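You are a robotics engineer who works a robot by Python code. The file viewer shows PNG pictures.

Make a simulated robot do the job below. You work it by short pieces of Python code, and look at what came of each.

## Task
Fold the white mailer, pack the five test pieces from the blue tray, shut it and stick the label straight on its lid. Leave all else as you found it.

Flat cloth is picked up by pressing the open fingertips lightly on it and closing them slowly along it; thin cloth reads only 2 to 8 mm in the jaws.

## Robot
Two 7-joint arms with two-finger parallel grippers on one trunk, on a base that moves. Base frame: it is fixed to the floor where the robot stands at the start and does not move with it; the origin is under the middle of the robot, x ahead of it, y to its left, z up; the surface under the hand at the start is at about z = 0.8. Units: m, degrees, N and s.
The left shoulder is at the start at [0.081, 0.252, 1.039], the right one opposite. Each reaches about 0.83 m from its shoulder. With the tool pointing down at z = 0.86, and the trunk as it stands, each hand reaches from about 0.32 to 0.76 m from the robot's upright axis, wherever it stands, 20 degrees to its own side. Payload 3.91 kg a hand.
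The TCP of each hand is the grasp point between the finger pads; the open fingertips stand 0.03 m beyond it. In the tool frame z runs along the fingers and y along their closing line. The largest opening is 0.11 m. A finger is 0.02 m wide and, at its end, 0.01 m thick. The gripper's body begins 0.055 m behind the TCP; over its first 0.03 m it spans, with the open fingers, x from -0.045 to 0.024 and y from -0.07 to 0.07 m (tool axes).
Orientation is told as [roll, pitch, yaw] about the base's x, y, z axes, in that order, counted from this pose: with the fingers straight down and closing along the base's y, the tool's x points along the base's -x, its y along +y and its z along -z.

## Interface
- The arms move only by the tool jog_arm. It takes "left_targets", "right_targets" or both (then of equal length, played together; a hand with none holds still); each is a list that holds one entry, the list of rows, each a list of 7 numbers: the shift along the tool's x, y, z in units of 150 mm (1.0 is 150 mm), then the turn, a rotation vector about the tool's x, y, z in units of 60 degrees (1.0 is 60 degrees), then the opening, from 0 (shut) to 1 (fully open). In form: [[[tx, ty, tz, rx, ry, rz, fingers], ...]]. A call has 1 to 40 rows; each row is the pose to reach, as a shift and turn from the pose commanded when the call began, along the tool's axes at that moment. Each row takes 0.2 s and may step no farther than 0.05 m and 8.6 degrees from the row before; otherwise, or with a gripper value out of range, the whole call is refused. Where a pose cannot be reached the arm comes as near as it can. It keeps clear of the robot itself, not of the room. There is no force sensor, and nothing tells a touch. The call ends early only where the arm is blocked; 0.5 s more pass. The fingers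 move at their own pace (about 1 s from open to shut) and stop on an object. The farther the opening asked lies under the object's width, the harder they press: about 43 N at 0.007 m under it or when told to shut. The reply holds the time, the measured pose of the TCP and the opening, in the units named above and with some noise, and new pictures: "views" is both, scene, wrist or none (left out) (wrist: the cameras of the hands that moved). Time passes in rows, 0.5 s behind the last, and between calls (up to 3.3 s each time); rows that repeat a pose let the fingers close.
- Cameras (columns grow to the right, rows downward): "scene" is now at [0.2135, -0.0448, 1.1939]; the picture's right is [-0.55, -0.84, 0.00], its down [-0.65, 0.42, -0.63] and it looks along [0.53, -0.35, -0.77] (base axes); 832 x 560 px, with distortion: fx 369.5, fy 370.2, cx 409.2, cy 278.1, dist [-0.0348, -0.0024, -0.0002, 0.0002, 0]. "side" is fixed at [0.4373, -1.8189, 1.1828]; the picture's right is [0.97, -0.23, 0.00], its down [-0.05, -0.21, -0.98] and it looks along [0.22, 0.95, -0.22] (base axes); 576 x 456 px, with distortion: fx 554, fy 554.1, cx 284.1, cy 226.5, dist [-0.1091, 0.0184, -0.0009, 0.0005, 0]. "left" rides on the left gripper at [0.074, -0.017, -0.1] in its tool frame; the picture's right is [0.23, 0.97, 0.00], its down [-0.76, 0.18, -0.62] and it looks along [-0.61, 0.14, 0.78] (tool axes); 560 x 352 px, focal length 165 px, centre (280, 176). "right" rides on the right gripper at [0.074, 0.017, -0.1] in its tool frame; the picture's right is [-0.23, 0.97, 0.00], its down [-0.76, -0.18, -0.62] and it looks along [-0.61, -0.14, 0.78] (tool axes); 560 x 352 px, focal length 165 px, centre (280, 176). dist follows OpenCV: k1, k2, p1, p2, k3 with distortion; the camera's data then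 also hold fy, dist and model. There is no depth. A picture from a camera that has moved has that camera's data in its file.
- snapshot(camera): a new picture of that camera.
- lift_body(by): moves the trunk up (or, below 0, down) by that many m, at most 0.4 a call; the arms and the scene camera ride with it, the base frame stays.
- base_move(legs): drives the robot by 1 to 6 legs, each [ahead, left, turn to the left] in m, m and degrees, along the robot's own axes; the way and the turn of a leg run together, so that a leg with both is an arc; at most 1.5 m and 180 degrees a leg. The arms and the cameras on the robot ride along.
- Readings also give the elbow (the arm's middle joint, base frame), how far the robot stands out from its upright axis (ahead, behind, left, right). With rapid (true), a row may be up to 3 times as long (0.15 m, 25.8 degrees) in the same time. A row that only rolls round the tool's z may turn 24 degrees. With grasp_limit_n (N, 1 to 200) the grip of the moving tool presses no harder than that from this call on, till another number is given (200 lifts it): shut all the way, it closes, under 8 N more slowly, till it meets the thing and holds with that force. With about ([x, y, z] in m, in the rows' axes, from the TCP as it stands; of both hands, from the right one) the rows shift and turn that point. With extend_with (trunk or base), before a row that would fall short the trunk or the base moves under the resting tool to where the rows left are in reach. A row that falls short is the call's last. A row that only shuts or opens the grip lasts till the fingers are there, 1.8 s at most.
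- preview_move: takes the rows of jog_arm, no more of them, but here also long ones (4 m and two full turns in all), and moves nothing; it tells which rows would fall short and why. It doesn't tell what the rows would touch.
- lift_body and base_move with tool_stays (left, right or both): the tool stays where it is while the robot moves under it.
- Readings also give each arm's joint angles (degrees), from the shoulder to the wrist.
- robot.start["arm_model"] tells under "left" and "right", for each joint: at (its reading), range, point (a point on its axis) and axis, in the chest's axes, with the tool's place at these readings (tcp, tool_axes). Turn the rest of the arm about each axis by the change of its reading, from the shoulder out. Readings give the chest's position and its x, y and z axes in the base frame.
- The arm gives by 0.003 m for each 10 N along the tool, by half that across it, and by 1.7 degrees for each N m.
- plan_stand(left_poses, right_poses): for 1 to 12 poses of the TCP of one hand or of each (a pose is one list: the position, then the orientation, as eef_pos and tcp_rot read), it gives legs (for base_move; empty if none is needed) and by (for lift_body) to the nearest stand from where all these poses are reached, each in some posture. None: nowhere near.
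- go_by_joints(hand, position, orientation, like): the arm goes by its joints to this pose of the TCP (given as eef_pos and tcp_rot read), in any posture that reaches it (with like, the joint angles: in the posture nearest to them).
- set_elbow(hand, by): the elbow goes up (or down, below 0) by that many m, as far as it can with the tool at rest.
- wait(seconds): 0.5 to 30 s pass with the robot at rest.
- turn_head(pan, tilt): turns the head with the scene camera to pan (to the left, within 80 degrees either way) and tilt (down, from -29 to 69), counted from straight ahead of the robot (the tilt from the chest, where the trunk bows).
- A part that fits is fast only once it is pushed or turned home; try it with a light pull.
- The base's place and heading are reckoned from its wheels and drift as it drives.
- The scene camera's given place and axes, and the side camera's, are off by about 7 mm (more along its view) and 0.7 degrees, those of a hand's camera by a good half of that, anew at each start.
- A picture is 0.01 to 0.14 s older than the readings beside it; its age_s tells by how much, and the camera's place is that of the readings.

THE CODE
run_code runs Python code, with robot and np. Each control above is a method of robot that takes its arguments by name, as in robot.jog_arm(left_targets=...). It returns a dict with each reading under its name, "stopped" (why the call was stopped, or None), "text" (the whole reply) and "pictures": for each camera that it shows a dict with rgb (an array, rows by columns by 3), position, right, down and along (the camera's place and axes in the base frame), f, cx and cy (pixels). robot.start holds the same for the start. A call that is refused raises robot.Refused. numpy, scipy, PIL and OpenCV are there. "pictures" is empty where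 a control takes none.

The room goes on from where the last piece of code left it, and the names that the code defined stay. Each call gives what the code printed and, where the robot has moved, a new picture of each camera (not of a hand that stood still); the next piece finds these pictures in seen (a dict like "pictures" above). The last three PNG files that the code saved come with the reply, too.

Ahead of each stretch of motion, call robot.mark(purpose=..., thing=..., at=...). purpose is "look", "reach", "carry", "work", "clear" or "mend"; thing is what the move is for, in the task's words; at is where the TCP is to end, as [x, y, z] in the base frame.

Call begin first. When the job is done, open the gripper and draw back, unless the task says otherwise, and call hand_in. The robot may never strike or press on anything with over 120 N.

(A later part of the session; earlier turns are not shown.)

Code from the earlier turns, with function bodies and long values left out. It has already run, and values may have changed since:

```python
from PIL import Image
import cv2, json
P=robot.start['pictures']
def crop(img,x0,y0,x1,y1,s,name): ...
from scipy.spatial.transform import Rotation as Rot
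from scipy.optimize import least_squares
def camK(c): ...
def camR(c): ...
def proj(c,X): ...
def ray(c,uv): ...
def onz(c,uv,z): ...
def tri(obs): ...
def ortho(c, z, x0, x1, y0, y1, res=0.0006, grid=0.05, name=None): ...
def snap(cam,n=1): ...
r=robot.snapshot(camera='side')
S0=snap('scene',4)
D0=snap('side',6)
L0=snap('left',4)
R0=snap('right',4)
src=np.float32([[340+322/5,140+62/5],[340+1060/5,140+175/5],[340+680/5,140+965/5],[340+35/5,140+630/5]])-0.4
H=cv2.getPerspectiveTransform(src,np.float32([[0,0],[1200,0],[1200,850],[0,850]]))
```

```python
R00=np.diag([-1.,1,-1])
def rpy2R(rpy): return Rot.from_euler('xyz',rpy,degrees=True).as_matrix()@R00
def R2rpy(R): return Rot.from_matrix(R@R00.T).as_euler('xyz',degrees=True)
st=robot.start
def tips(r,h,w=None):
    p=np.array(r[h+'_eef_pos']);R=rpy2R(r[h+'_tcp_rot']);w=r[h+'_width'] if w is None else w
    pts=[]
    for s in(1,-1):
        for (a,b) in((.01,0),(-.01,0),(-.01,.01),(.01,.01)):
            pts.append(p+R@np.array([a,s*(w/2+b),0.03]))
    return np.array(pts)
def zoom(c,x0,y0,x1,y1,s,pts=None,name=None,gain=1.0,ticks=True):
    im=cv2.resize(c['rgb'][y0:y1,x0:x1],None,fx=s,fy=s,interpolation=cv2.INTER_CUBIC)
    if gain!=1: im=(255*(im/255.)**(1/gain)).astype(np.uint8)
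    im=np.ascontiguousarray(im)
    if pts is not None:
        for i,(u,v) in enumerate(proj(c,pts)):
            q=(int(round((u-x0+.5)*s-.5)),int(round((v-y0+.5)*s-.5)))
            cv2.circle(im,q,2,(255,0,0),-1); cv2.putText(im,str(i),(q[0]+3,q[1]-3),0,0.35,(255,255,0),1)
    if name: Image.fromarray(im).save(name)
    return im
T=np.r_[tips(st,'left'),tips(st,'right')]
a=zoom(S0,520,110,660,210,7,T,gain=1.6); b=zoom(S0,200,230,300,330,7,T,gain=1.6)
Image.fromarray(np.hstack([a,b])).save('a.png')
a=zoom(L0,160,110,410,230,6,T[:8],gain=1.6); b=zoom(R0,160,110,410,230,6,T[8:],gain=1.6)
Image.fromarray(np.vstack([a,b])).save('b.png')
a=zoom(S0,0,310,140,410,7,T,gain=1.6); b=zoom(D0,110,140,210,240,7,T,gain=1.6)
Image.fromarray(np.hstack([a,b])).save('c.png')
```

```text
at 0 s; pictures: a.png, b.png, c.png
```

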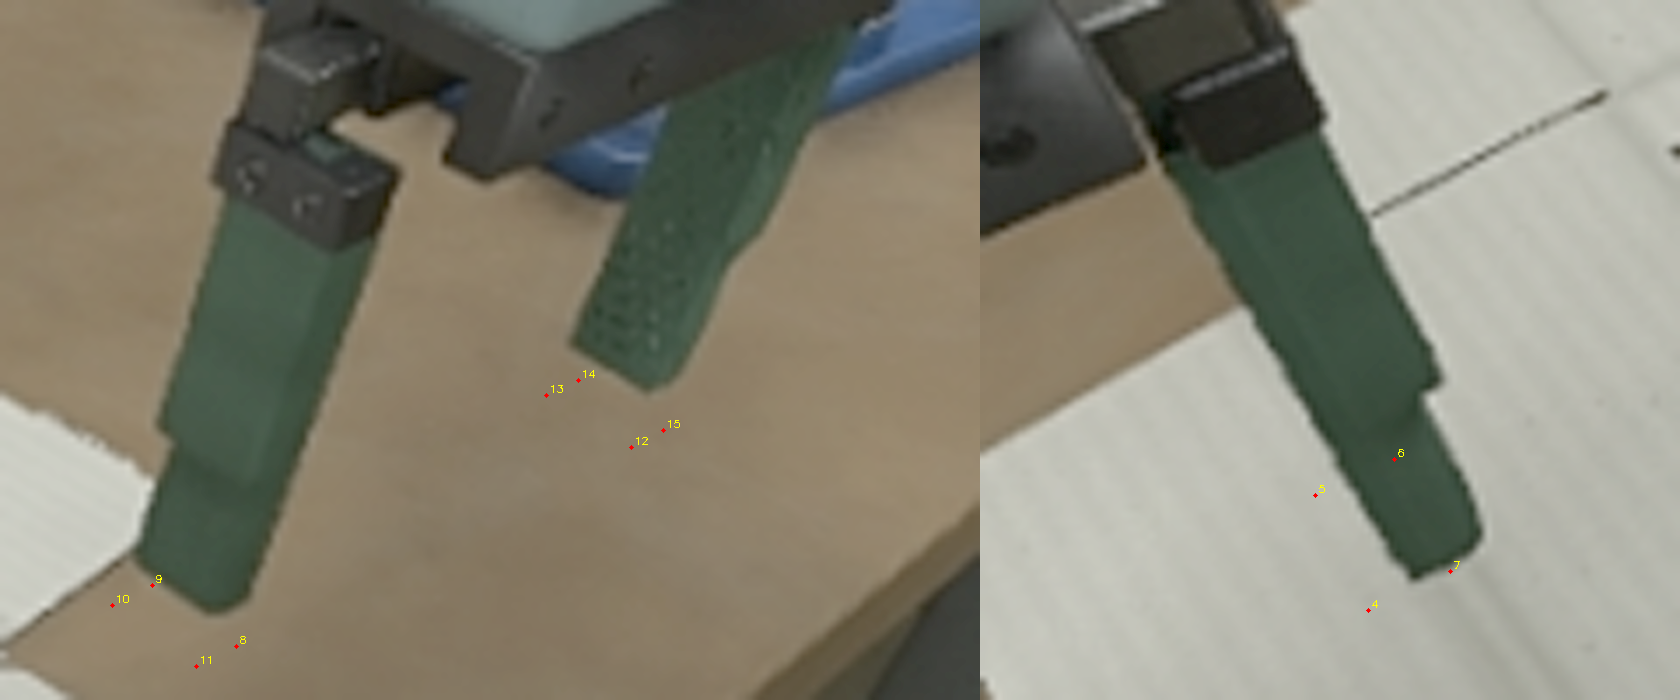

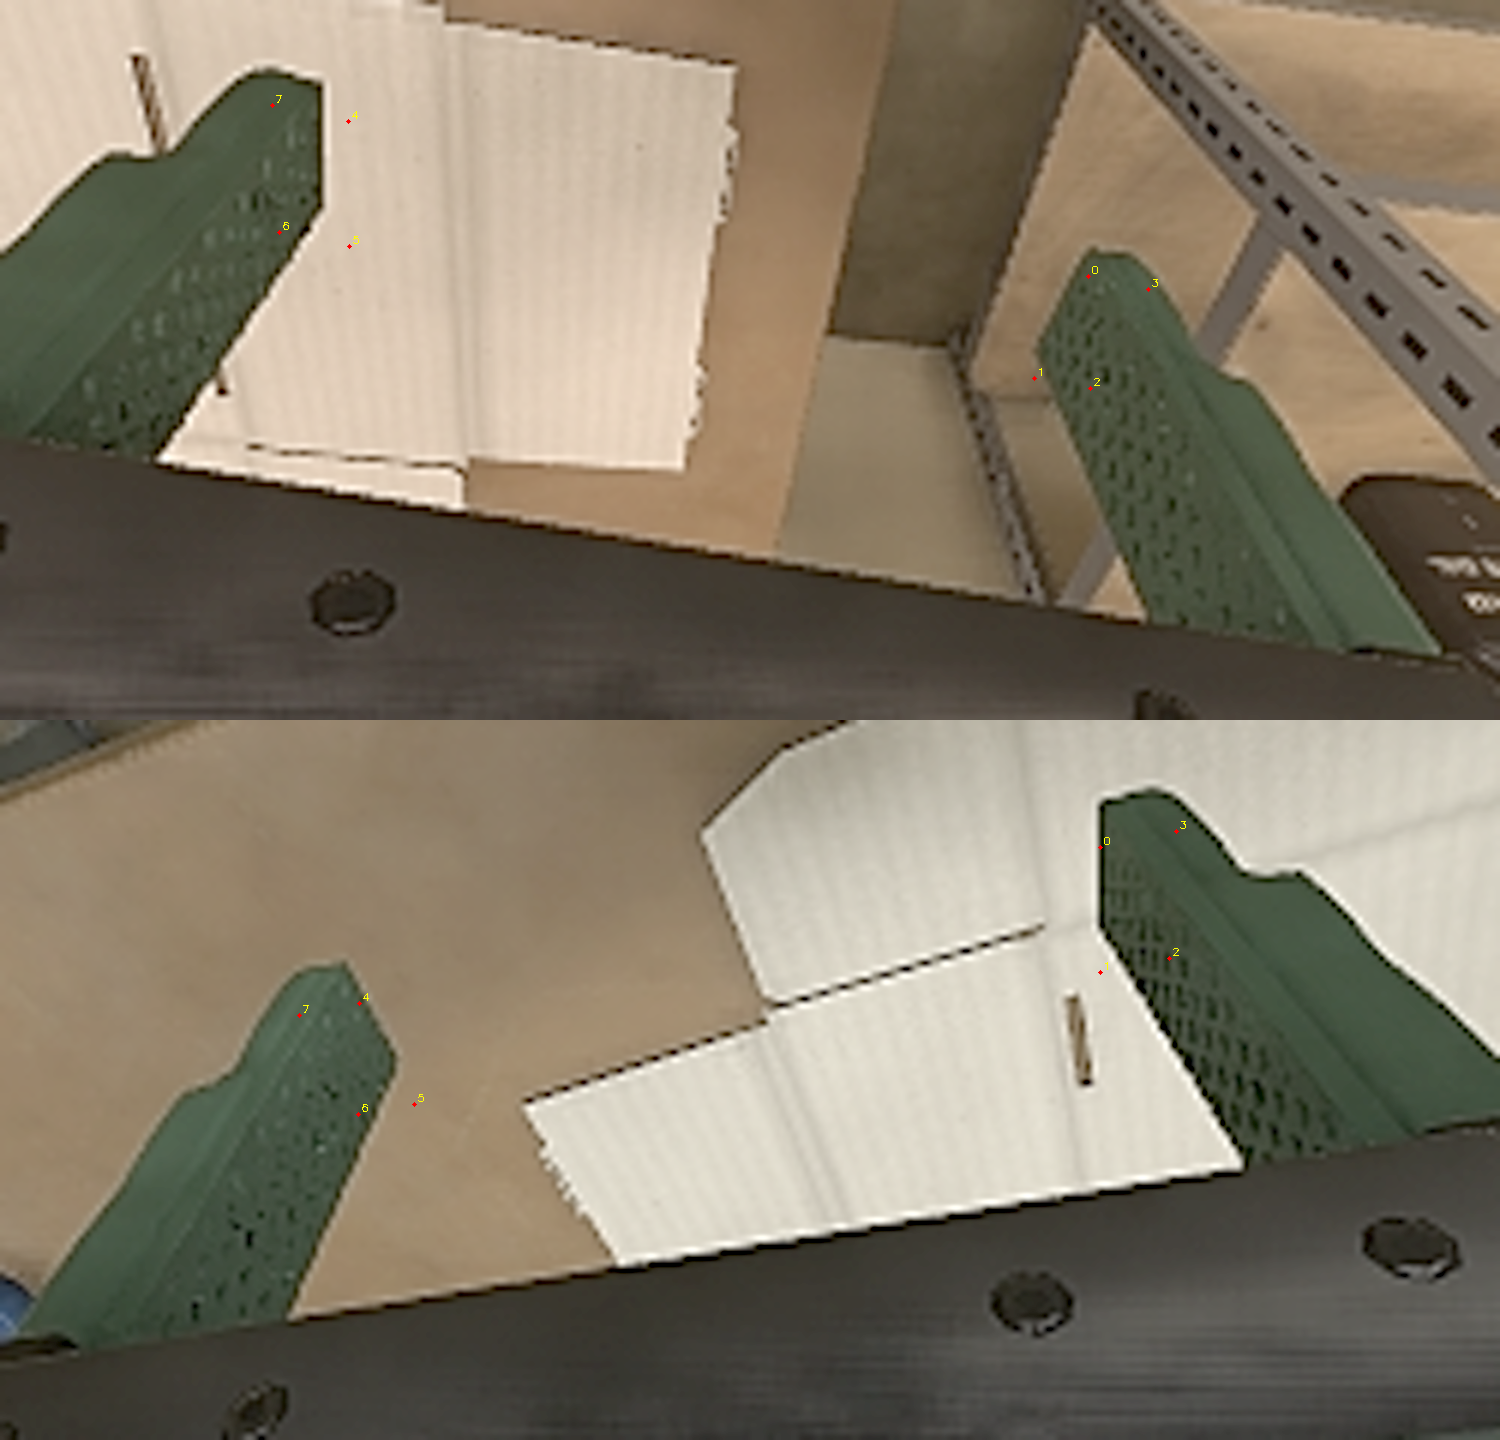

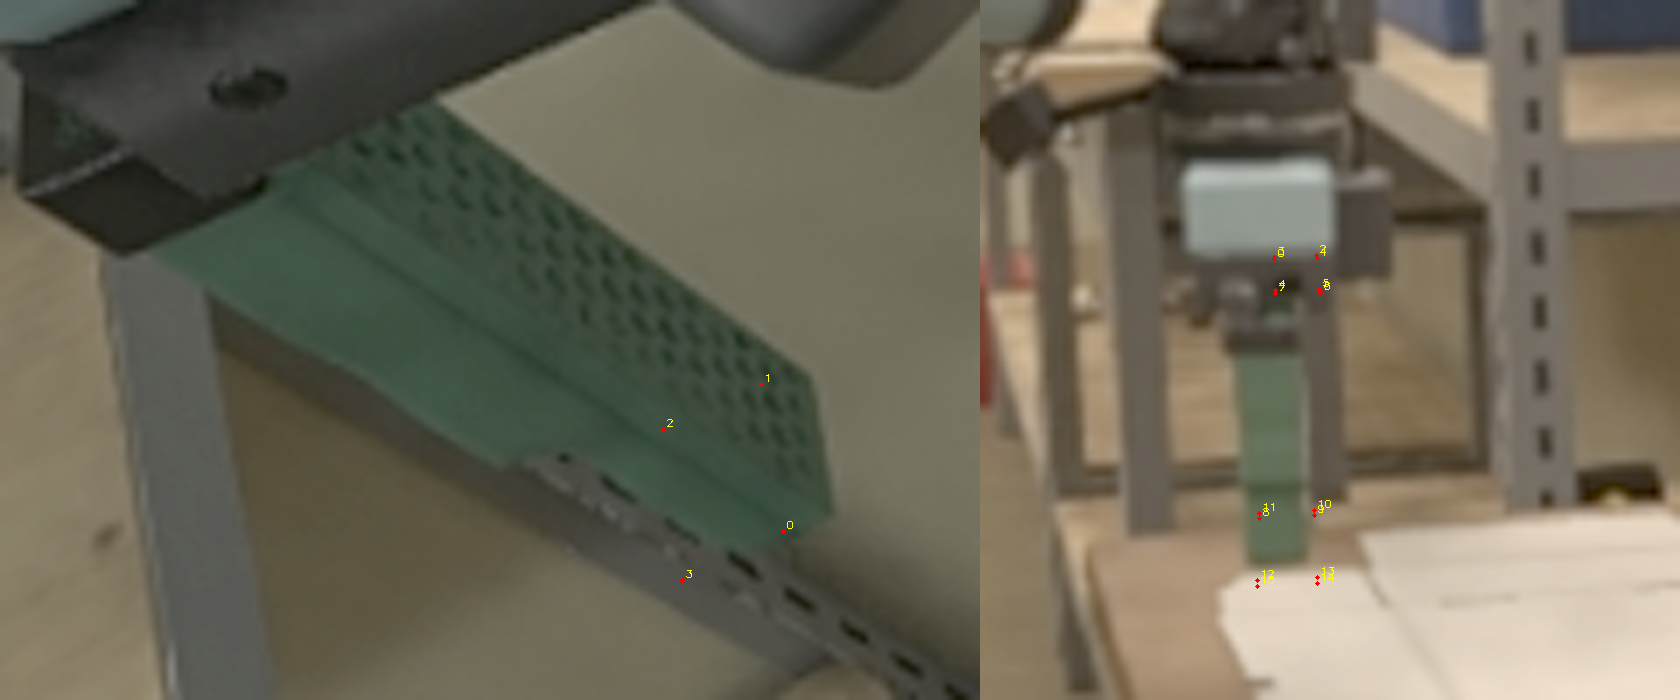

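```python
def o2px(c,col,row):
    return proj(c,[[0.95-row*0.0006,0.15-col*0.0006,0.8]])[0]
F={ # name: {cam:(col,row) in the ortho pictures}
'sLF0':{'S':(461,699),'R':(452,719)},'sLF1':{'S':(468,755),'L':(462,771),'R':(458,775)},
'sLB0':{'S':(444,554),'R':(437,577),'L':(440,573)},'sLB1':{'S':(450,610),'R':(442,633)},
'sRB0':{'S':(858,497),'L':(845,526)},'sRB1':{'S':(864,554),'L':(851,583)},
'sRF0':{'S':(875,645),'L':(862,671),'R':(855,676)},'sRF1':{'S':(881,701),'L':(868,727),'R':(860,731)},
'cLF':{'S':(465,796),'L':(459,812),'R':(456,814)},'cLB':{'S':(433,516),'L':(429,536),'R':(427,541)},
'cRB':{'S':(861,457),'L':(845,489)},'cRF':{'S':(893,740),'R':(872,768)},
'nL':{'S':(675,892),'L':(666,911),'R':(661,912)},'nR':{'S':(710,888),'L':(700,907),'R':(694,908)},
'iLB':{'S':(172,564),'L':(167,577)},'iLF':{'S':(202,816),'L':(196,828)},
'eLF0':{'S':(349,904),'L':(342,917)},'eLF1':{'S':(390,919),'L':(385,933)},
'eRF0':{'S':(1035,817),'R':(1008,845)},'eRF1':{'S':(997,842),'R':(968,869)},
'eRB0':{'S':(982,344),'L':(965,381)},'eRB1':{'S':(937,329),'L':(920,366)},
'wL0':{'S':(297,188),'R':(294,213)},
'iRB':{'S':(1133,432)},'iRF':{'R':(1129,728)},'wR0':{'S':(918,96)},'lidR':{'S':(799,63)},
}
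C0={'S':P['scene'],'L':P['left'],'R':P['right'],'D':P['side']}
obs=[(n,k,o2px(C0[k],*v)) for n,d in F.items() for k,v in d.items()]
def dpx(u,v): return np.array([130+(u+.5)/6-.5,195+(v+.5)/6-.5])
for n,uv in {'iRB':(752,371),'iRF':(390,404),'iLF':(206,129),'iLB':(472,107),'cRF':(308,312),'cRB':(673,280),'wR0':(1128,268),'lidR':(1128,232)}.items(): obs.append((n,'D',dpx(*uv)))
fobs=[('S',13,(601.3,158.9)),('S',12,(612.1,165.6)),('S',8,(554.9,194.9)),('S',4,(261.3,312.3)),('S',1,(115.3,362.9)),('S',0,(118.7,382.9)),
('L',4,(213.4,123.6)),('L',5,(213.4,144.3)),('L',0,(341.4,150.8)),('L',1,(332.3,167.9)),
('R',8,(342.8,123.3)),('R',9,(342.8,144.3)),('R',12,(217.1,149.8)),('R',13,(225.9,166.1)),('D',12,(148,220)),('D',13,(156.3,219.7))]
def corr(c,d):
    # d: shift (camera axes), rotvec (camera axes)
    R=camR(c); c2=dict(c); c2['position']=c['position']+R.T@d[:3]
    R2=(R.T@Rot.from_rotvec(d[3:]).as_matrix()).T
    c2['right'],c2['down'],c2['along']=R2; return c2
names=list(F); keys='SLRD'
sig={'S':[.004,.004,.007,.008,.008,.008],'D':[.004,.004,.007,.008,.008,.008],'L':[.0025,.0025,.004,.005,.005,.005],'R':[.0025,.0025,.004,.005,.005,.005]}
def res(x,zs=0.0005):
    cs={k:corr(C0[k],x[6*i:6*i+6]) for i,k in enumerate(keys)}
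    z0=x[24]; fd=x[25:27]; X=x[27:].reshape(-1,3); r=[]
    for n,k,uv in obs: r+=list((proj(cs[k],X[names.index(n)])[0]-uv)/0.5)
    for k,i,uv in fobs: r+=list((proj(cs[k],T[i]+R00@np.array([fd[0],0,fd[1]]))[0]-uv)/0.8)
    for i,k in enumerate(keys): r+=list(x[6*i:6*i+6]/sig[k])
    for n,p in zip(names,X): r.append((p[2]-z0)/(0.0003 if n[0] in 'sc' else zs))
    r+=list(fd/0.002)
    return np.array(r)
x0=np.r_[np.zeros(24),0.8,0,0,np.concatenate([onz(C0[list(F[n])[0]],o2px(C0[list(F[n])[0]],*list(F[n].values())[0]),0.8)[0] for n in names])]
for zs in(0.01,0.0005):
    s=least_squares(res,x0,args=(zs,),loss='soft_l1'); x=s.x
    print(zs,s.cost,x[:24].reshape(4,6),x[24:27])
    cov=np.linalg.inv(s.jac.T@s.jac); print('sd z0',np.sqrt(cov[24,24]),np.sqrt(np.diag(cov)[25:30]))
    for n,p in zip(names,x[27:].reshape(-1,3)): print(n,p)
```

```text
0.01 15.794065613825035 [[-0.0015  0.0026 -0.0016 -0.0138 -0.0012  0.0113]
 [ 0.0026  0.0007  0.0032 -0.0033 -0.0019 -0.0007]
 [ 0.0003  0.0031  0.0008 -0.0013  0.0016 -0.0008]
 [ 0.0014 -0.0019  0.0018 -0.0073 -0.0015  0.0018]] [0.8004 0.0033 0.0006]
sd z0 0.0019352453549395638 [0.0021 0.0017 0.0024 0.0006 0.002 ]
sLF0 [ 0.5222 -0.1196  0.8004]
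sLF1 [ 0.4887 -0.1233  0.8005]
sLB0 [ 0.6078 -0.1104  0.8004]
sLB1 [ 0.5744 -0.1133  0.8004]
sRB0 [ 0.6357 -0.3529  0.8004]
sRB1 [ 0.602  -0.3563  0.8004]
sRF0 [ 0.5489 -0.3625  0.8004]
sRF1 [ 0.5156 -0.3658  0.8005]
cLF [ 0.465  -0.1219  0.8003]
cLB [ 0.63   -0.1039  0.8004]
cRB [ 0.6588 -0.354   0.8004]
cRF [ 0.4929 -0.3729  0.8004]
nL [ 0.4061 -0.2456  0.7998]
nR [ 0.4083 -0.2658  0.8   ]
iLB [0.6046 0.0516 0.8015]
iLF [0.4551 0.035  0.8011]
eLF0 [ 0.4025 -0.0523  0.799 ]
eLF1 [ 0.3924 -0.0768  0.8013]
eRF0 [ 0.4466 -0.455   0.8005]
eRF1 [ 0.4313 -0.431   0.8026]
eRB0 [ 0.7222 -0.4243  0.8009]
eRB1 [ 0.733  -0.3994  0.7997]
wL0 [ 0.825  -0.0249  0.8009]
iRB [ 0.6681 -0.5106  0.801 ]
iRF [ 0.5169 -0.5275  0.8013]
wR0 [ 0.8659 -0.3873  0.8014]
lidR [ 0.8865 -0.3185  0.8015]
0.0005 18.015178178482067 [[-0.0014  0.0024 -0.0015 -0.0149 -0.0014  0.011 ]
 [ 0.0025  0.0008  0.0032 -0.0021 -0.0015 -0.0006]
 [ 0.0003  0.0032  0.0007 -0.0001  0.0014 -0.001 ]
 [ 0.0013 -0.0021  0.0008 -0.008  -0.0013  0.0029]] [0.8003 0.0033 0.0007]
sd z0 0.001819930654660649 [0.0021 0.0017 0.0023 0.0006 0.0018]
sLF0 [ 0.5219 -0.1196  0.8003]
sLF1 [ 0.4884 -0.1233  0.8003]
sLB0 [ 0.6075 -0.1103  0.8002]
sLB1 [ 0.5741 -0.1133  0.8003]
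sRB0 [ 0.6353 -0.3526  0.8002]
sRB1 [ 0.6016 -0.3561  0.8003]
sRF0 [ 0.5487 -0.3624  0.8002]
sRF1 [ 0.5153 -0.3658  0.8003]
cLF [ 0.4647 -0.1218  0.8002]
cLB [ 0.6297 -0.1039  0.8002]
cRB [ 0.6586 -0.3539  0.8002]
cRF [ 0.4928 -0.3729  0.8002]
nL [ 0.4058 -0.2455  0.8   ]
nR [ 0.4081 -0.2657  0.8001]
iLB [0.6052 0.0519 0.8003]
iLF [0.4552 0.0351 0.8003]
eLF0 [ 0.4019 -0.0521  0.8002]
eLF1 [ 0.3924 -0.0769  0.8003]
eRF0 [ 0.4465 -0.455   0.8002]
eRF1 [ 0.4318 -0.4315  0.8005]
eRB0 [ 0.7221 -0.4244  0.8003]
eRB1 [ 0.7315 -0.3981  0.8002]
wL0 [ 0.8249 -0.0246  0.8003]
iRB [ 0.6682 -0.5106  0.8003]
iRF [ 0.5171 -0.5278  0.8003]
wR0 [ 0.8663 -0.3874  0.8003]
lidR [ 0.887  -0.3186  0.8003]
at 0 s; pictures: none, as the robot has not moved
```

```python
CAL={'scene':x[0:6].copy(),'left':x[6:12].copy(),'right':x[12:18].copy(),'side':x[18:24].copy()}
def cc(c,name): return corr(c,CAL[name])
def Rz(a): return Rot.from_euler('z',a,degrees=True).as_matrix()
class Fr:
    def __init__(s,x,y,a,z=0.8): s.o=np.array([x,y,z]); s.a=a; s.R=Rz(a)
    def w(s,p): return np.array(p,float)@s.R.T+s.o
    def l(s,p): return (np.array(p,float)-s.o)@s.R
B=Fr(0.5615,-0.2381,6.4,0.8003)
def orthoF(c,Fm,z,x0,x1,y0,y1,res=0.0005,grid=0.02,name=None,gain=1):
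    xs=np.arange(x1,x0,-res); ys=np.arange(y1,y0,-res)
    Yg,Xg=np.meshgrid(ys,xs)
    uv=proj(c,Fm.w(np.c_[Xg.ravel(),Yg.ravel(),np.full(Xg.size,z)])).astype(np.float32)
    im=cv2.remap(c['rgb'],uv[:,0].reshape(Xg.shape),uv[:,1].reshape(Xg.shape),cv2.INTER_CUBIC)
    if gain!=1: im=(255*(im/255.)**(1/gain)).astype(np.uint8)
    im=np.ascontiguousarray(im)
    if grid:
        for x in np.arange(np.ceil(x0/grid)*grid,x1,grid):
            r=int(round((x1-x)/res)); cv2.putText(im,'%d'%round(x*1000),(2,r+3),0,0.35,(255,255,0),1)
            for y in np.arange(np.ceil(y0/grid)*grid,y1,grid):
                k=int(round((y1-y)/res)); cv2.drawMarker(im,(k,r),(255,0,0),cv2.MARKER_CROSS,3,1)
        for y in np.arange(np.ceil(y0/grid)*grid,y1,grid):
            k=int(round((y1-y)/res)); cv2.putText(im,'%d'%round(y*1000),(k-12,12),0,0.35,(255,255,0),1)
    if name: Image.fromarray(im).save(name)
    return im
Sc=cc(S0,'scene');Dc=cc(D0,'side')
orthoF(Sc,B,0,-0.26,0.42,-0.36,0.36,name='a.png')
for n,p in zip(names,x[27:].reshape(-1,3)): print(n,B.l(p)*1000)
# other things
def sp(u,v): return np.array([290+(u+.5)/4-.5,(v+.5)/4-.5])
for n,a,b in [('label near-right',sp(364,291),dpx(1247,139)),('label near-left',sp(241,333),dpx(1181,104)),('block bottom NR',sp(366,392),dpx(1338,297)),('tray far-left',sp(878,312),np.array([130+1118/5,190+428/5])),('cone top',sp(1001,316),np.array([130+987/5,190+432/5]))]:
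    X,e=tri([(Sc,a),(Dc,b)]); print(n,X,B.l(X),e)
orthoF(Dc,B,0,-0.3,0.6,-1.1,-0.3,res=0.0008,grid=0.05,name='b.png')
```

```text
sLF0 [-26.1525 122.2197  -0.0446]
sLF1 [-59.808  122.2588   0.0374]
sLB0 [ 59.9491 121.8856  -0.0525]
sLB1 [ 26.4478 122.6371  -0.0318]
sRB0 [  60.6087 -121.9805   -0.0532]
sRB1 [  26.72   -121.7206   -0.037 ]
sRF0 [ -26.6092 -122.1292   -0.0724]
sRF1 [ -60.0983 -121.7162   -0.0093]
cLF [-83.2295 126.3735  -0.1107]
cLB [ 82.7525 125.7773  -0.0658]
cRB [  83.5588 -125.8704   -0.1379]
cRF [ -83.3309 -126.2489   -0.0658]
nL [-155.5235   10.0276   -0.2716]
nR [-155.5152  -10.2978   -0.1769]
iLB [ 75.7701 283.3145  -0.0155]
iLF [-75.1404 283.375   -0.0204]
eLF0 [-137.8825  202.6278   -0.1154]
eLF1 [-150.1307  179.0107    0.0087]
eRF0 [-138.4691 -202.7524   -0.0653]
eRF1 [-150.479  -177.7777    0.191 ]
eRB0 [ 138.8735 -203.0952   -0.0259]
eRB1 [ 151.1014 -177.9754   -0.0769]
wL0 [285.5535 182.7805  -0.0235]
iRB [  75.6544 -282.7156   -0.0407]
iRF [ -76.4571 -282.904     0.0475]
wR0 [ 286.2968 -182.3602   -0.015 ]
lidR [ 314.5328 -116.2817   -0.0045]
label near-right [ 0.9079 -0.4334  0.87  ] [ 0.3225 -0.2327  0.0697] [np.float64(0.0005943498219769236), np.float64(0.0005943498219772805)]
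label near-left [ 0.9003 -0.3583  0.871 ] [ 0.3233 -0.1572  0.0707] [np.float64(0.00011820056090027913), np.float64(0.00011820056090025268)]
block bottom NR [ 0.9461 -0.4519  0.7986] [ 0.3584 -0.2553 -0.0017] [np.float64(4.359968593167674e-05), np.float64(4.359968593146495e-05)]
tray far-left [ 0.8415 -0.7445  0.8102] [ 0.2218 -0.5344  0.0099] [np.float64(0.0005176044297928703), np.float64(0.0005176044297925989)]
cone top [ 0.7739 -0.7729  0.824 ] [ 0.1515 -0.5552  0.0237] [np.float64(0.0007559706558452094), np.float64(0.0007559706558453275)]
at 0 s; pictures: a.png, b.png
```

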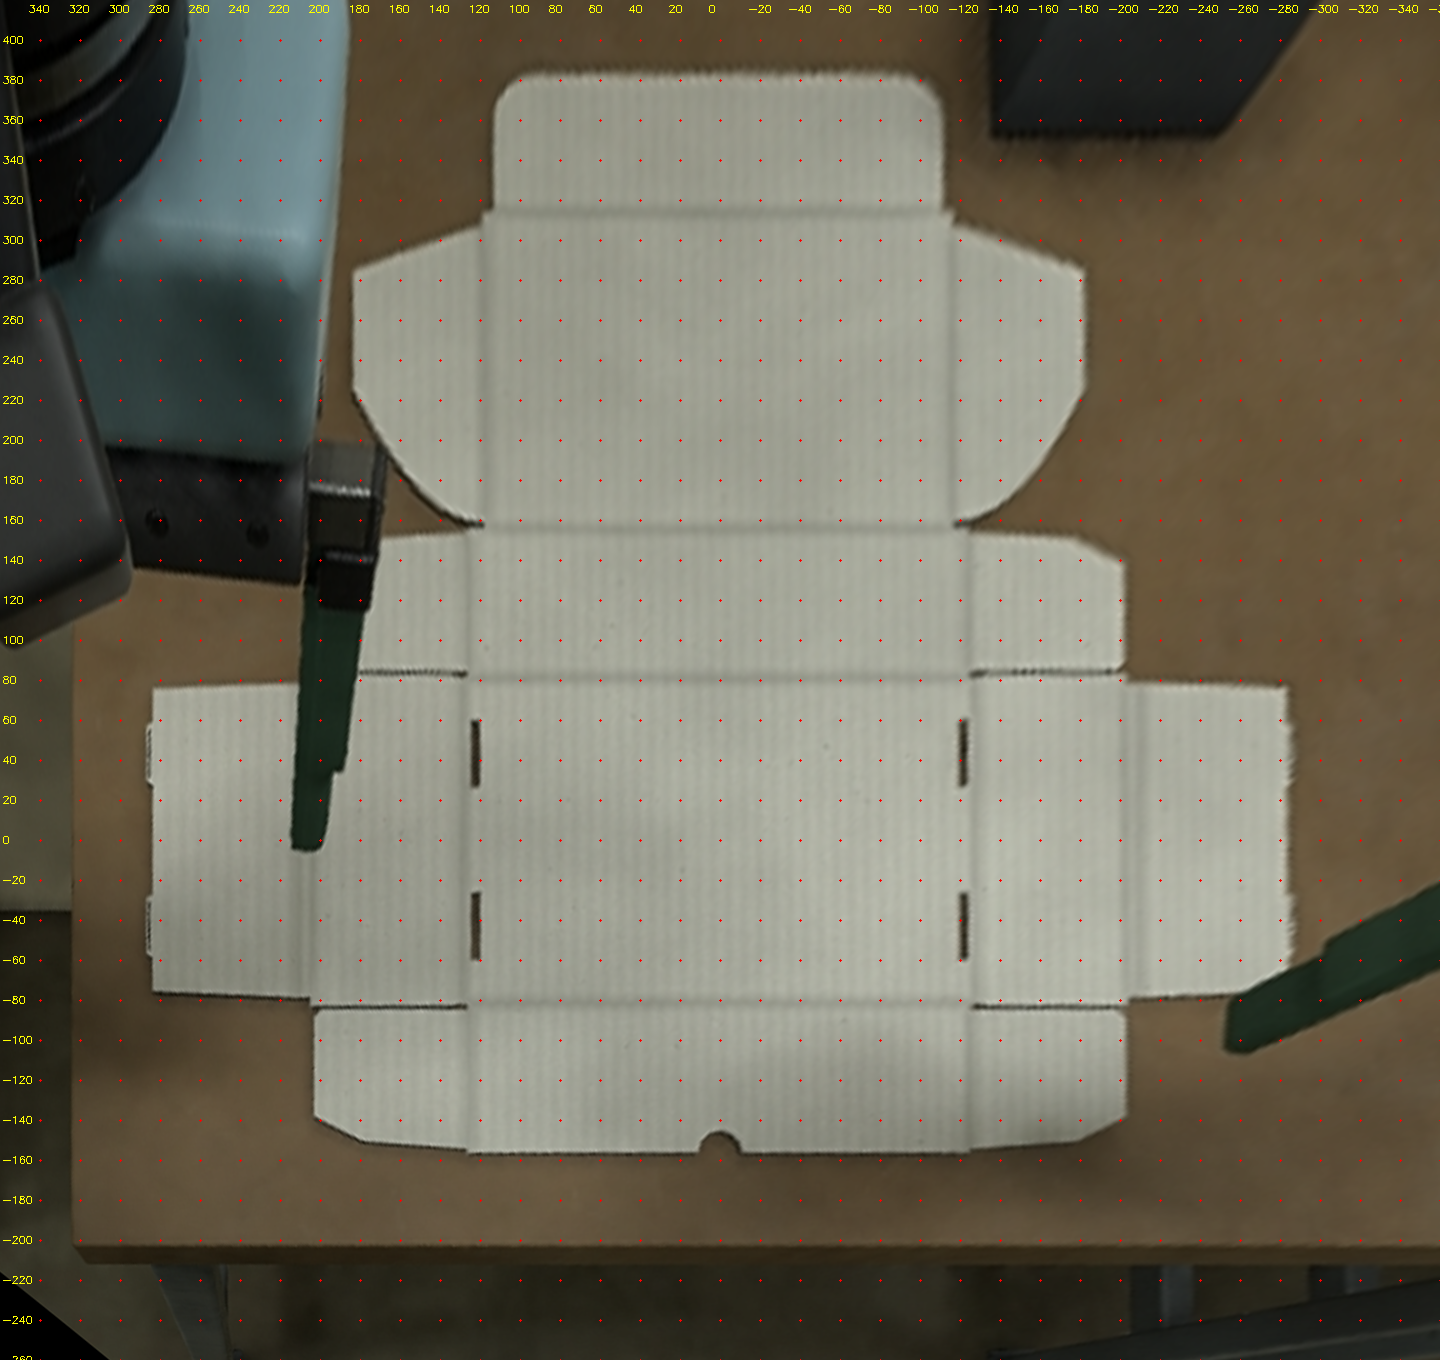

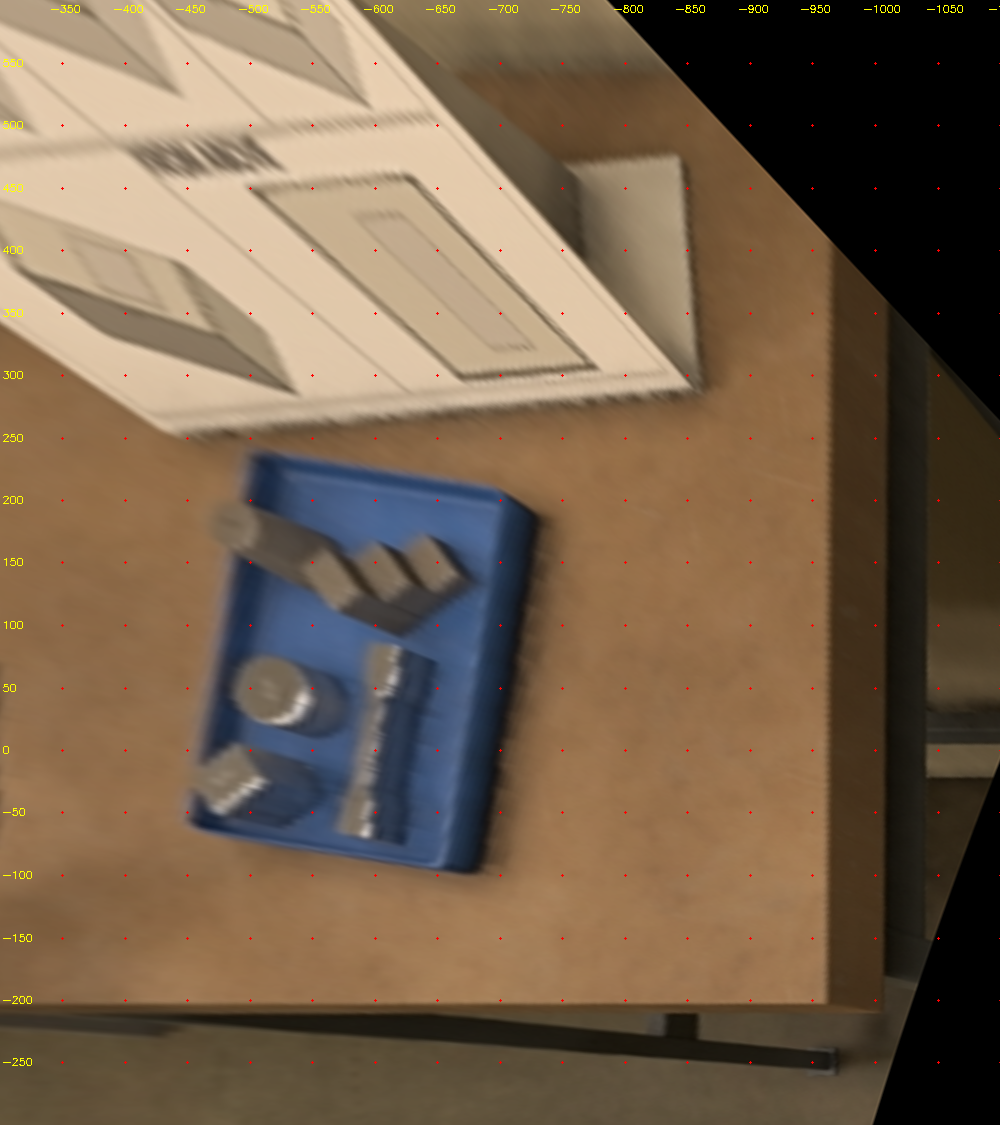

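```python
# ---- box model (mm) ----
def mir(p): return [(a,-b) for a,b in p]
def neg(p): return [(-a,b) for a,b in p]
earB=[(84.5,125),(84.5,200),(87,203),(138.5,203),(150.5,178),(154,125)]
wing=[(158,116),(160,128),(170,144),(195,167),(225,183),(285.5,183),(308,116)]
outer=[(-82,126.5),(82,126.5),(82,203),(-82,203)]; spine=[(-79,203),(79,203),(79,208.5),(-79,208.5)]
inner=[(-79,208.5),(79,208.5),(75.7,283),(-75.7,283)]
PAN={ # name:(parent,hinge point,axis,polygon)
'base':(None,None,None,[(-81.5,-126.5),(81.5,-126.5),(81.5,126.5),(-81.5,126.5)]),
'front':('base',(-81.5,0),(0,1),[(-81.5,-125),(-156,-125),(-156,125),(-81.5,125)]),
'back':('base',(81.5,0),(0,-1),[(81.5,-125),(156.5,-125),(156.5,125),(81.5,125)]),
'lid':('back',(156.5,0),(0,-1),[(156.5,-116),(314,-116),(314,116),(156.5,116)]),
'tuck':('lid',(314,0),(0,-1),[(314,-112),(368,-112),(379,-107),(384,-96),(384,96),(379,107),(368,112),(314,112)]),
'eFL':('front',(0,125),(1,0),neg(earB)),'eFR':('front',(0,-125),(-1,0),mir(neg(earB))),
'eBL':('back',(0,125),(1,0),earB),'eBR':('back',(0,-125),(-1,0),mir(earB)),
'wL':('lid',(0,116),(1,0),wing),'wR':('lid',(0,-116),(-1,0),mir(wing)),
'oL':('base',(0,126.5),(1,0),outer),'sL':('oL',(0,203),(1,0),spine),'iL':('sL',(0,208.5),(1,0),inner),
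'oR':('base',(0,-126.5),(-1,0),mir(outer)),'sR':('oR',(0,-203),(-1,0),mir(spine)),'iR':('sR',(0,-208.5),(-1,0),mir(inner))}
def panT(A):
    Ts={}
    for n,(par,h,ax,poly) in PAN.items():
        if par is None: Ts[n]=(np.eye(3),np.zeros(3)); continue
        R=Rot.from_rotvec(np.radians(A.get(n,0))*np.array([*ax,0.])).as_matrix(); h=np.array([*h,0.])/1000
        Rp,tp=Ts[par]; Ts[n]=(Rp@R,Rp@(h-R@h)+tp)
    return Ts
def ppt(A,n,uv,Ts=None):
    R,t=(Ts or panT(A))[n]; uv=np.atleast_2d(np.array(uv,float))
    return np.c_[uv,np.zeros(len(uv))]/1000@R.T+t
def polys(A):
    Ts=panT(A); return {n:ppt(A,n,PAN[n][3],Ts) for n in PAN}
def overlay(c,Bf,A,box=None,s=2,name=None,gain=1.0,pts=None,only=None):
    h,w=c['rgb'].shape[:2]; x0,y0,x1,y1=box or (0,0,w,h)
    im=zoom(c,x0,y0,x1,y1,s,pts,gain=gain)
    for n,p in polys(A).items():
        if only and n not in only: continue
        q=np.concatenate([np.linspace(p[i],p[(i+1)%len(p)],6) for i in range(len(p))])
        uv=proj(c,Bf.w(q))
        if (uv<-9000).any(): continue
        cv2.polylines(im,[np.int32(((uv-[x0,y0]+.5)*s-.5)*16)],True,(255,40,40),1,cv2.LINE_AA,4)
    if name: Image.fromarray(im).save(name)
    return im
# ---- arm model ----
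AM=st['arm_model']
def fk(h,q,full=False):
    m=AM[h]; R=np.eye(3); t=np.zeros(3); pts=[]; axs=[]
    for i in range(7):
        p=np.array(m['point'][i]); a=np.array(m['axis'][i]); a=a/np.linalg.norm(a)
        pts.append(R@p+t); axs.append(R@a)
        Ri=Rot.from_rotvec(a*np.radians(q[i]-m['at'][i])).as_matrix()
        t=R@(p-Ri@p)+t; R=R@Ri
    out=(R@np.array(m['tcp'])+t, R@np.array(m['tool_axes']).T)
    return out+(np.array(pts),np.array(axs)) if full else out
def chest(r): return np.array(r['chest position']),np.array(r['chest axes']).T
for h in('left','right'):
    cp,cR=chest(st); p,R,pts,_=fk(h,st[h+'_joint angles'],True); print(cp+cR@p,R2rpy(cR@R)); print(cp+pts@cR.T)
for uv in[(88,290),(78,345),(80,420),(137,52)]:
    d=ray(Dc,uv)[0]
    for y in(-0.1,0.1): print(uv,Dc['position']+d*(y-Dc['position'][1])/d[1])
crop(D0['rgb'],0,20,220,456,3,'a.png')
```

```text
[0.4322 0.0242 0.9694] [-0.0467  0.031   0.1634]
[[0.0811 0.182  1.0387]
 [0.0811 0.252  1.0387]
 [0.1682 0.2835 1.0758]
 [0.3812 0.3287 1.164 ]
 [0.4165 0.2324 1.1701]
 [0.4323 0.0243 1.1593]
 [0.4323 0.0243 1.1044]]
[ 0.4255 -0.4444  0.9353] [ 0.0436 -0.0592  0.0092]
[[ 0.0811 -0.182   1.0387]
 [ 0.0811 -0.252   1.0387]
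 [ 0.0899 -0.3447  1.0747]
 [ 0.1402 -0.5581  1.1588]
 [ 0.2411 -0.5385  1.1549]
 [ 0.4253 -0.4446  1.1253]
 [ 0.4254 -0.4446  1.0703]]
(88, 290) [ 0.2057 -0.1     0.6045]
(88, 290) [0.1786 0.1    0.5369]
(78, 345) [ 0.1572 -0.1     0.421 ]
(78, 345) [0.1244 0.1    0.3321]
(80, 420) [ 0.1348 -0.1     0.1484]
(80, 420) [0.0994 0.1    0.0277]
(137, 52) [ 0.398  -0.1     1.3218]
(137, 52) [0.3932 0.1    1.3378]
at 0 s; pictures: a.png
```

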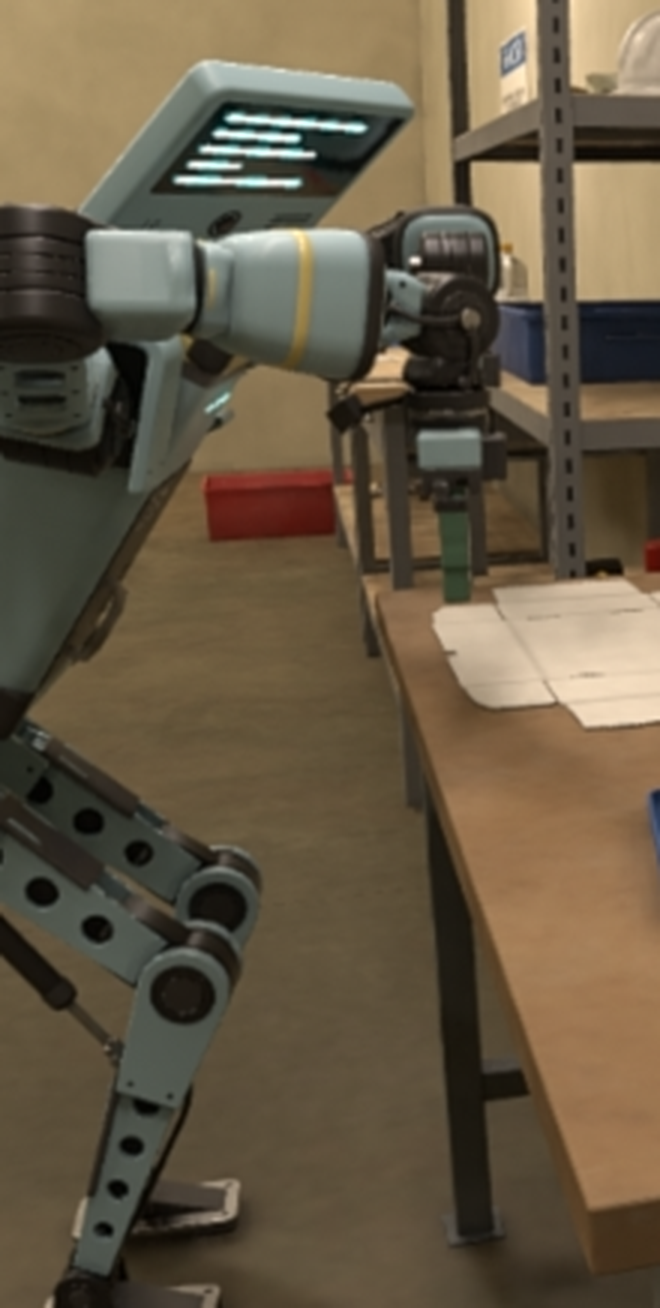

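```python
def ori(z,x):
    z=np.array(z,float); z/=np.linalg.norm(z); x=np.array(x,float); x=x-z*(x@z); x/=np.linalg.norm(x)
    return np.c_[x,np.cross(z,x),z]
def Rx(a): return Rot.from_euler('x',a,degrees=True).as_matrix()
def Ry(a): return Rot.from_euler('y',a,degrees=True).as_matrix()
cmd={h:[np.array(st[h+'_eef_pos']),Rz(0)@rpy2R(st[h+'_tcp_rot']),1.0] for h in('left','right')}
def mkrows(h,poses):
    pc,Rc,_=cmd[h]
    return [[*map(float,Rc.T@(p-pc)/0.15),*map(float,Rot.from_matrix(Rc.T@R).as_rotvec(degrees=True)/60),float(np.clip(o,0,1))] for p,R,o in poses]
def prev(L=None,R=None):
    kw={}
    if L: kw['left_targets']=[mkrows('left',L)]
    if R: kw['right_targets']=[mkrows('right',R)]
    try: return robot.preview_move(**kw)['text']
    except robot.Refused as e: return 'REFUSED '+str(e)
for d in(0.47,0.50):
    V=Fr(d,0,0,0.8)
    Rr=ori((0,0,-1),(0,-1,0))
    print(d,prev(L=[(V.w((0.02,0.07,0.1)),R00,.7),(V.w((0.02,0.07,0.03)),R00,.7),(V.w((0.02,0.07,0.03)),R00,.7),(V.w((0.02,0.07,0.03)),R00,.7)],
      R=[(V.w((-0.11,-0.085,0.1)),Rr,1),(V.w((-0.11,-0.085,0.03)),Rr,1),(V.w((-0.03,-0.085,0.095)),Rr,1),(V.w((0.03,-0.085,0.06)),Rr,1)]))
    print(d,prev(R=[(V.w((0.1,-0.2,0.1)),R00,1),(V.w((0.22,-0.14,0.03)),R00,1),(V.w((0.26,-0.14,0.03)),R00,1),(V.w((0.3,-0.1,0.03)),R00,1),(V.w((0.33,-0.07,0.03)),R00,1)]))
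```

```text
0.47 right hand would fall short: row 1, 2, 3, 4 (row 1: joint 2 at its end (1 is at the shoulder); short by 0.015 m and 4.0 degrees; another posture of the arm reaches the last pose; with extend_with the robot looks for a place from which the rows are in reach)
0.47 right hand would fall short: row 2, 3, 4, 5 (row 2: joint 2 at its end (1 is at the shoulder); short by 0.122 m and 0.0 degrees; no clear posture reaches the last pose from here; it does with the base 0.2 m ahead and 0.0 to the left; with extend_with the robot looks for a place from which the rows are in reach)
0.5 right hand would fall short: row 1, 2, 3, 4 (row 1: joint 2 at its end (1 is at the shoulder); short by 0.016 m and 4.0 degrees; another posture of the arm reaches the last pose; with extend_with the robot looks for a place from which the rows are in reach)
0.5 right hand would fall short: row 2, 3, 4, 5 (row 2: joint 2 at its end (1 is at the shoulder); short by 0.15 m and 0.0 degrees; no clear posture reaches the last pose from here; it does with the base 0.2 m ahead and 0.0 to the left; with extend_with the robot looks for a place from which the rows are in reach)
at 0 s; pictures: scene, side
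```

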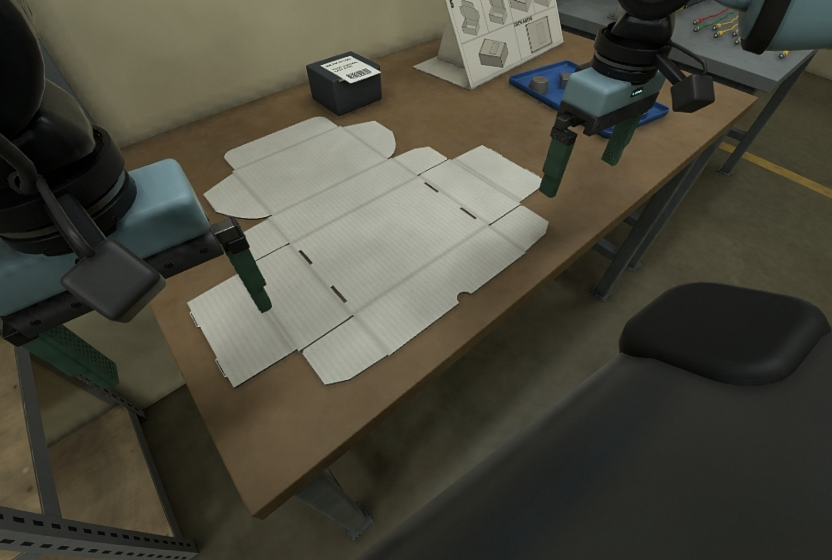

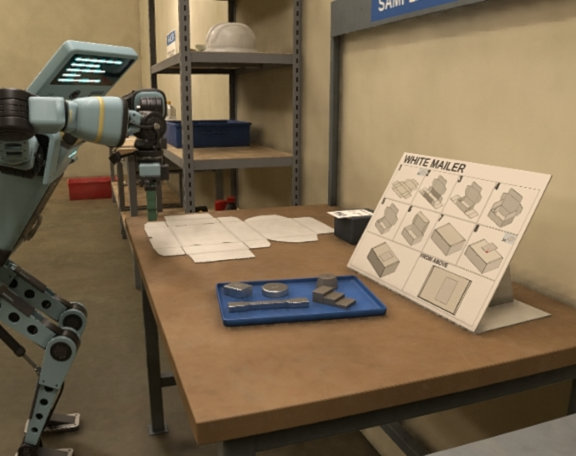

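```python
def ik(h,p,R,q0,ch,iters=60,wq=0.02,qref=None):
    cp,cR=ch; pt=cR.T@(p-cp); Rt=cR.T@R; q=np.array(q0,float); rng=np.array(AM[h]['range']); mid=rng.mean(1); half=(rng[:,1]-rng[:,0])/2
    for it in range(iters):
        pf,Rf,pts,axs=fk(h,q,True)
        e=np.r_[pt-pf,0.3*Rot.from_matrix(Rt@Rf.T).as_rotvec()]
        J=np.r_[np.cross(axs,pf-pts).T,0.3*axs.T]
        Ji=J.T@np.linalg.inv(J@J.T+1e-4*np.eye(6))
        g=-((q-mid)/half)**5*wq*5 if qref is None else np.radians(qref-q)*0.2
        dq=Ji@e+(np.eye(7)-Ji@J)@g*(it<iters-6)
        dq*=min(1,0.3/max(abs(dq).max(),1e-9))
        q=np.clip(q+np.degrees(dq),rng[:,0],rng[:,1])
    pf,Rf,pts,axs=fk(h,q,True)
    return q,np.linalg.norm(pt-pf)+0.3*Rot.from_matrix(Rt@Rf.T).magnitude(),cp+pts@cR.T
ch=chest(st); rs=np.random.RandomState(0)
V=Fr(0.49,0,0,0.8)
def sols(h,p,R,n=25):
    out=[]; rng=np.array(AM[h]['range'])
    for i in range(n):
        q,e,pts=ik(h,p,R,rs.uniform(rng[:,0],rng[:,1]),ch,iters=80)
        if e<1e-3 and not any(abs(q-o[0]).max()<15 for o in out): out.append((q,pts[3]))
    return out
for nm,h,p,R in[('R front','right',(-0.11,-0.085,0.03),Rr),('R wing','right',(0.24,-0.14,0.03),R00),('L hold','left',(0.02,0.07,0.03),R00),('R side','right',(0,-0.24,0.03),R00)]:
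    print(nm)
    for q,e in sols(h,V.w(p),R): print('  ',q.round(0),e.round(3))
```

```text
R front
   [121.  30. -91. 126.  87. -89.   6.] [ 0.383 -0.394  1.025]
R wing
L hold
   [ 123.   24.  -92.   98.  -91.   88. -106.] [0.398 0.357 1.033]
   [123.  24. -93.  98.  89. -87.  74.] [0.398 0.357 1.035]
R side
   [122.  51. -91. 112.  88. -88.  61.] [ 0.313 -0.493  1.03 ]
   [ 124.   51.  -93.  112.  -91.   87. -119.] [ 0.313 -0.492  1.037]
   [-33. 134.  57. 112.  99. -70.  59.] [ 0.316 -0.474  1.121]
   [ -33.  134.   57.  112.  -80.   69. -121.] [ 0.316 -0.474  1.123]
at 0 s; pictures: none, as the robot has not moved
```

```python
def sync(r,hs=('left','right')):
    for h in hs: cmd[h][0]=np.array(r[h+'_eef_pos']); cmd[h][1]=rpy2R(r[h+'_tcp_rot'])
robot.mark(purpose='reach',thing='white mailer',at=[0.53,-0.22,0.97])
r=robot.base_move(legs=[[0.081,-0.293,6.3]]); print(r['text'])
r=robot.turn_head(pan=0,tilt=52); print(r['text']); last=r
sync(r)
S1=snap('scene',3);D1=snap('side',3)
overlay(cc(S1,'scene'),B,{},name='a.png')
```

```text
t: 3.3
left_eef_pos: [0.5257, -0.2244, 0.9711]
left_tcp_rot: [0.0, 0.0, 6.2]
left_width: 0.11
left_joint angles: [146.7, 18.4, -94.6, 105.5, -68.1, 87.1, -94.2]
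left_elbow: [0.4403, 0.0751, 1.1648]
right_eef_pos: [0.5676, -0.6916, 0.9348]
right_tcp_rot: [0.0, 0.0, 6.0]
right_width: 0.11
right_joint angles: [19.9, 111.8, 14.7, 113.0, 109.6, -81.8, 27.0]
right_elbow: [0.2938, -0.8332, 1.1583]
trunk travel left (down, up): [-0.3, 0.214]
robot x, y, heading: [0.0989, -0.2936, 5.9]
stands out: [0.481, 0.316, 0.385, 0.635]
chest position: [0.1635, -0.2881, 1.05]
chest axes: [[0.8282, 0.0867, -0.5536], [-0.1043, 0.9945, -0.0003], [0.5506, 0.058, 0.8328]]
head pan, tilt: [-33.3, 50.6]
t: 4.7
left_eef_pos: [0.5258, -0.2249, 0.9711]
left_tcp_rot: [0.0, 0.0, 6.2]
left_width: 0.11
left_joint angles: [146.7, 18.4, -94.6, 105.5, -68.1, 87.0, -94.2]
left_elbow: [0.4403, 0.0751, 1.1648]
right_eef_pos: [0.5677, -0.6921, 0.9347]
right_tcp_rot: [0.0, 0.0, 6.0]
right_width: 0.11
right_joint angles: [19.9, 111.8, 14.7, 113.0, 109.6, -81.8, 27.0]
right_elbow: [0.2938, -0.8332, 1.1583]
trunk travel left (down, up): [-0.3, 0.214]
robot x, y, heading: [0.099, -0.2938, 5.9]
stands out: [0.48, 0.316, 0.384, 0.635]
chest position: [0.1636, -0.2886, 1.05]
chest axes: [[0.8283, 0.0869, -0.5536], [-0.1043, 0.9945, 0.0], [0.5506, 0.0577, 0.8328]]
head pan, tilt: [0.1, 52.0]
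at 5 s; pictures: scene, right, left, side, a.png
```

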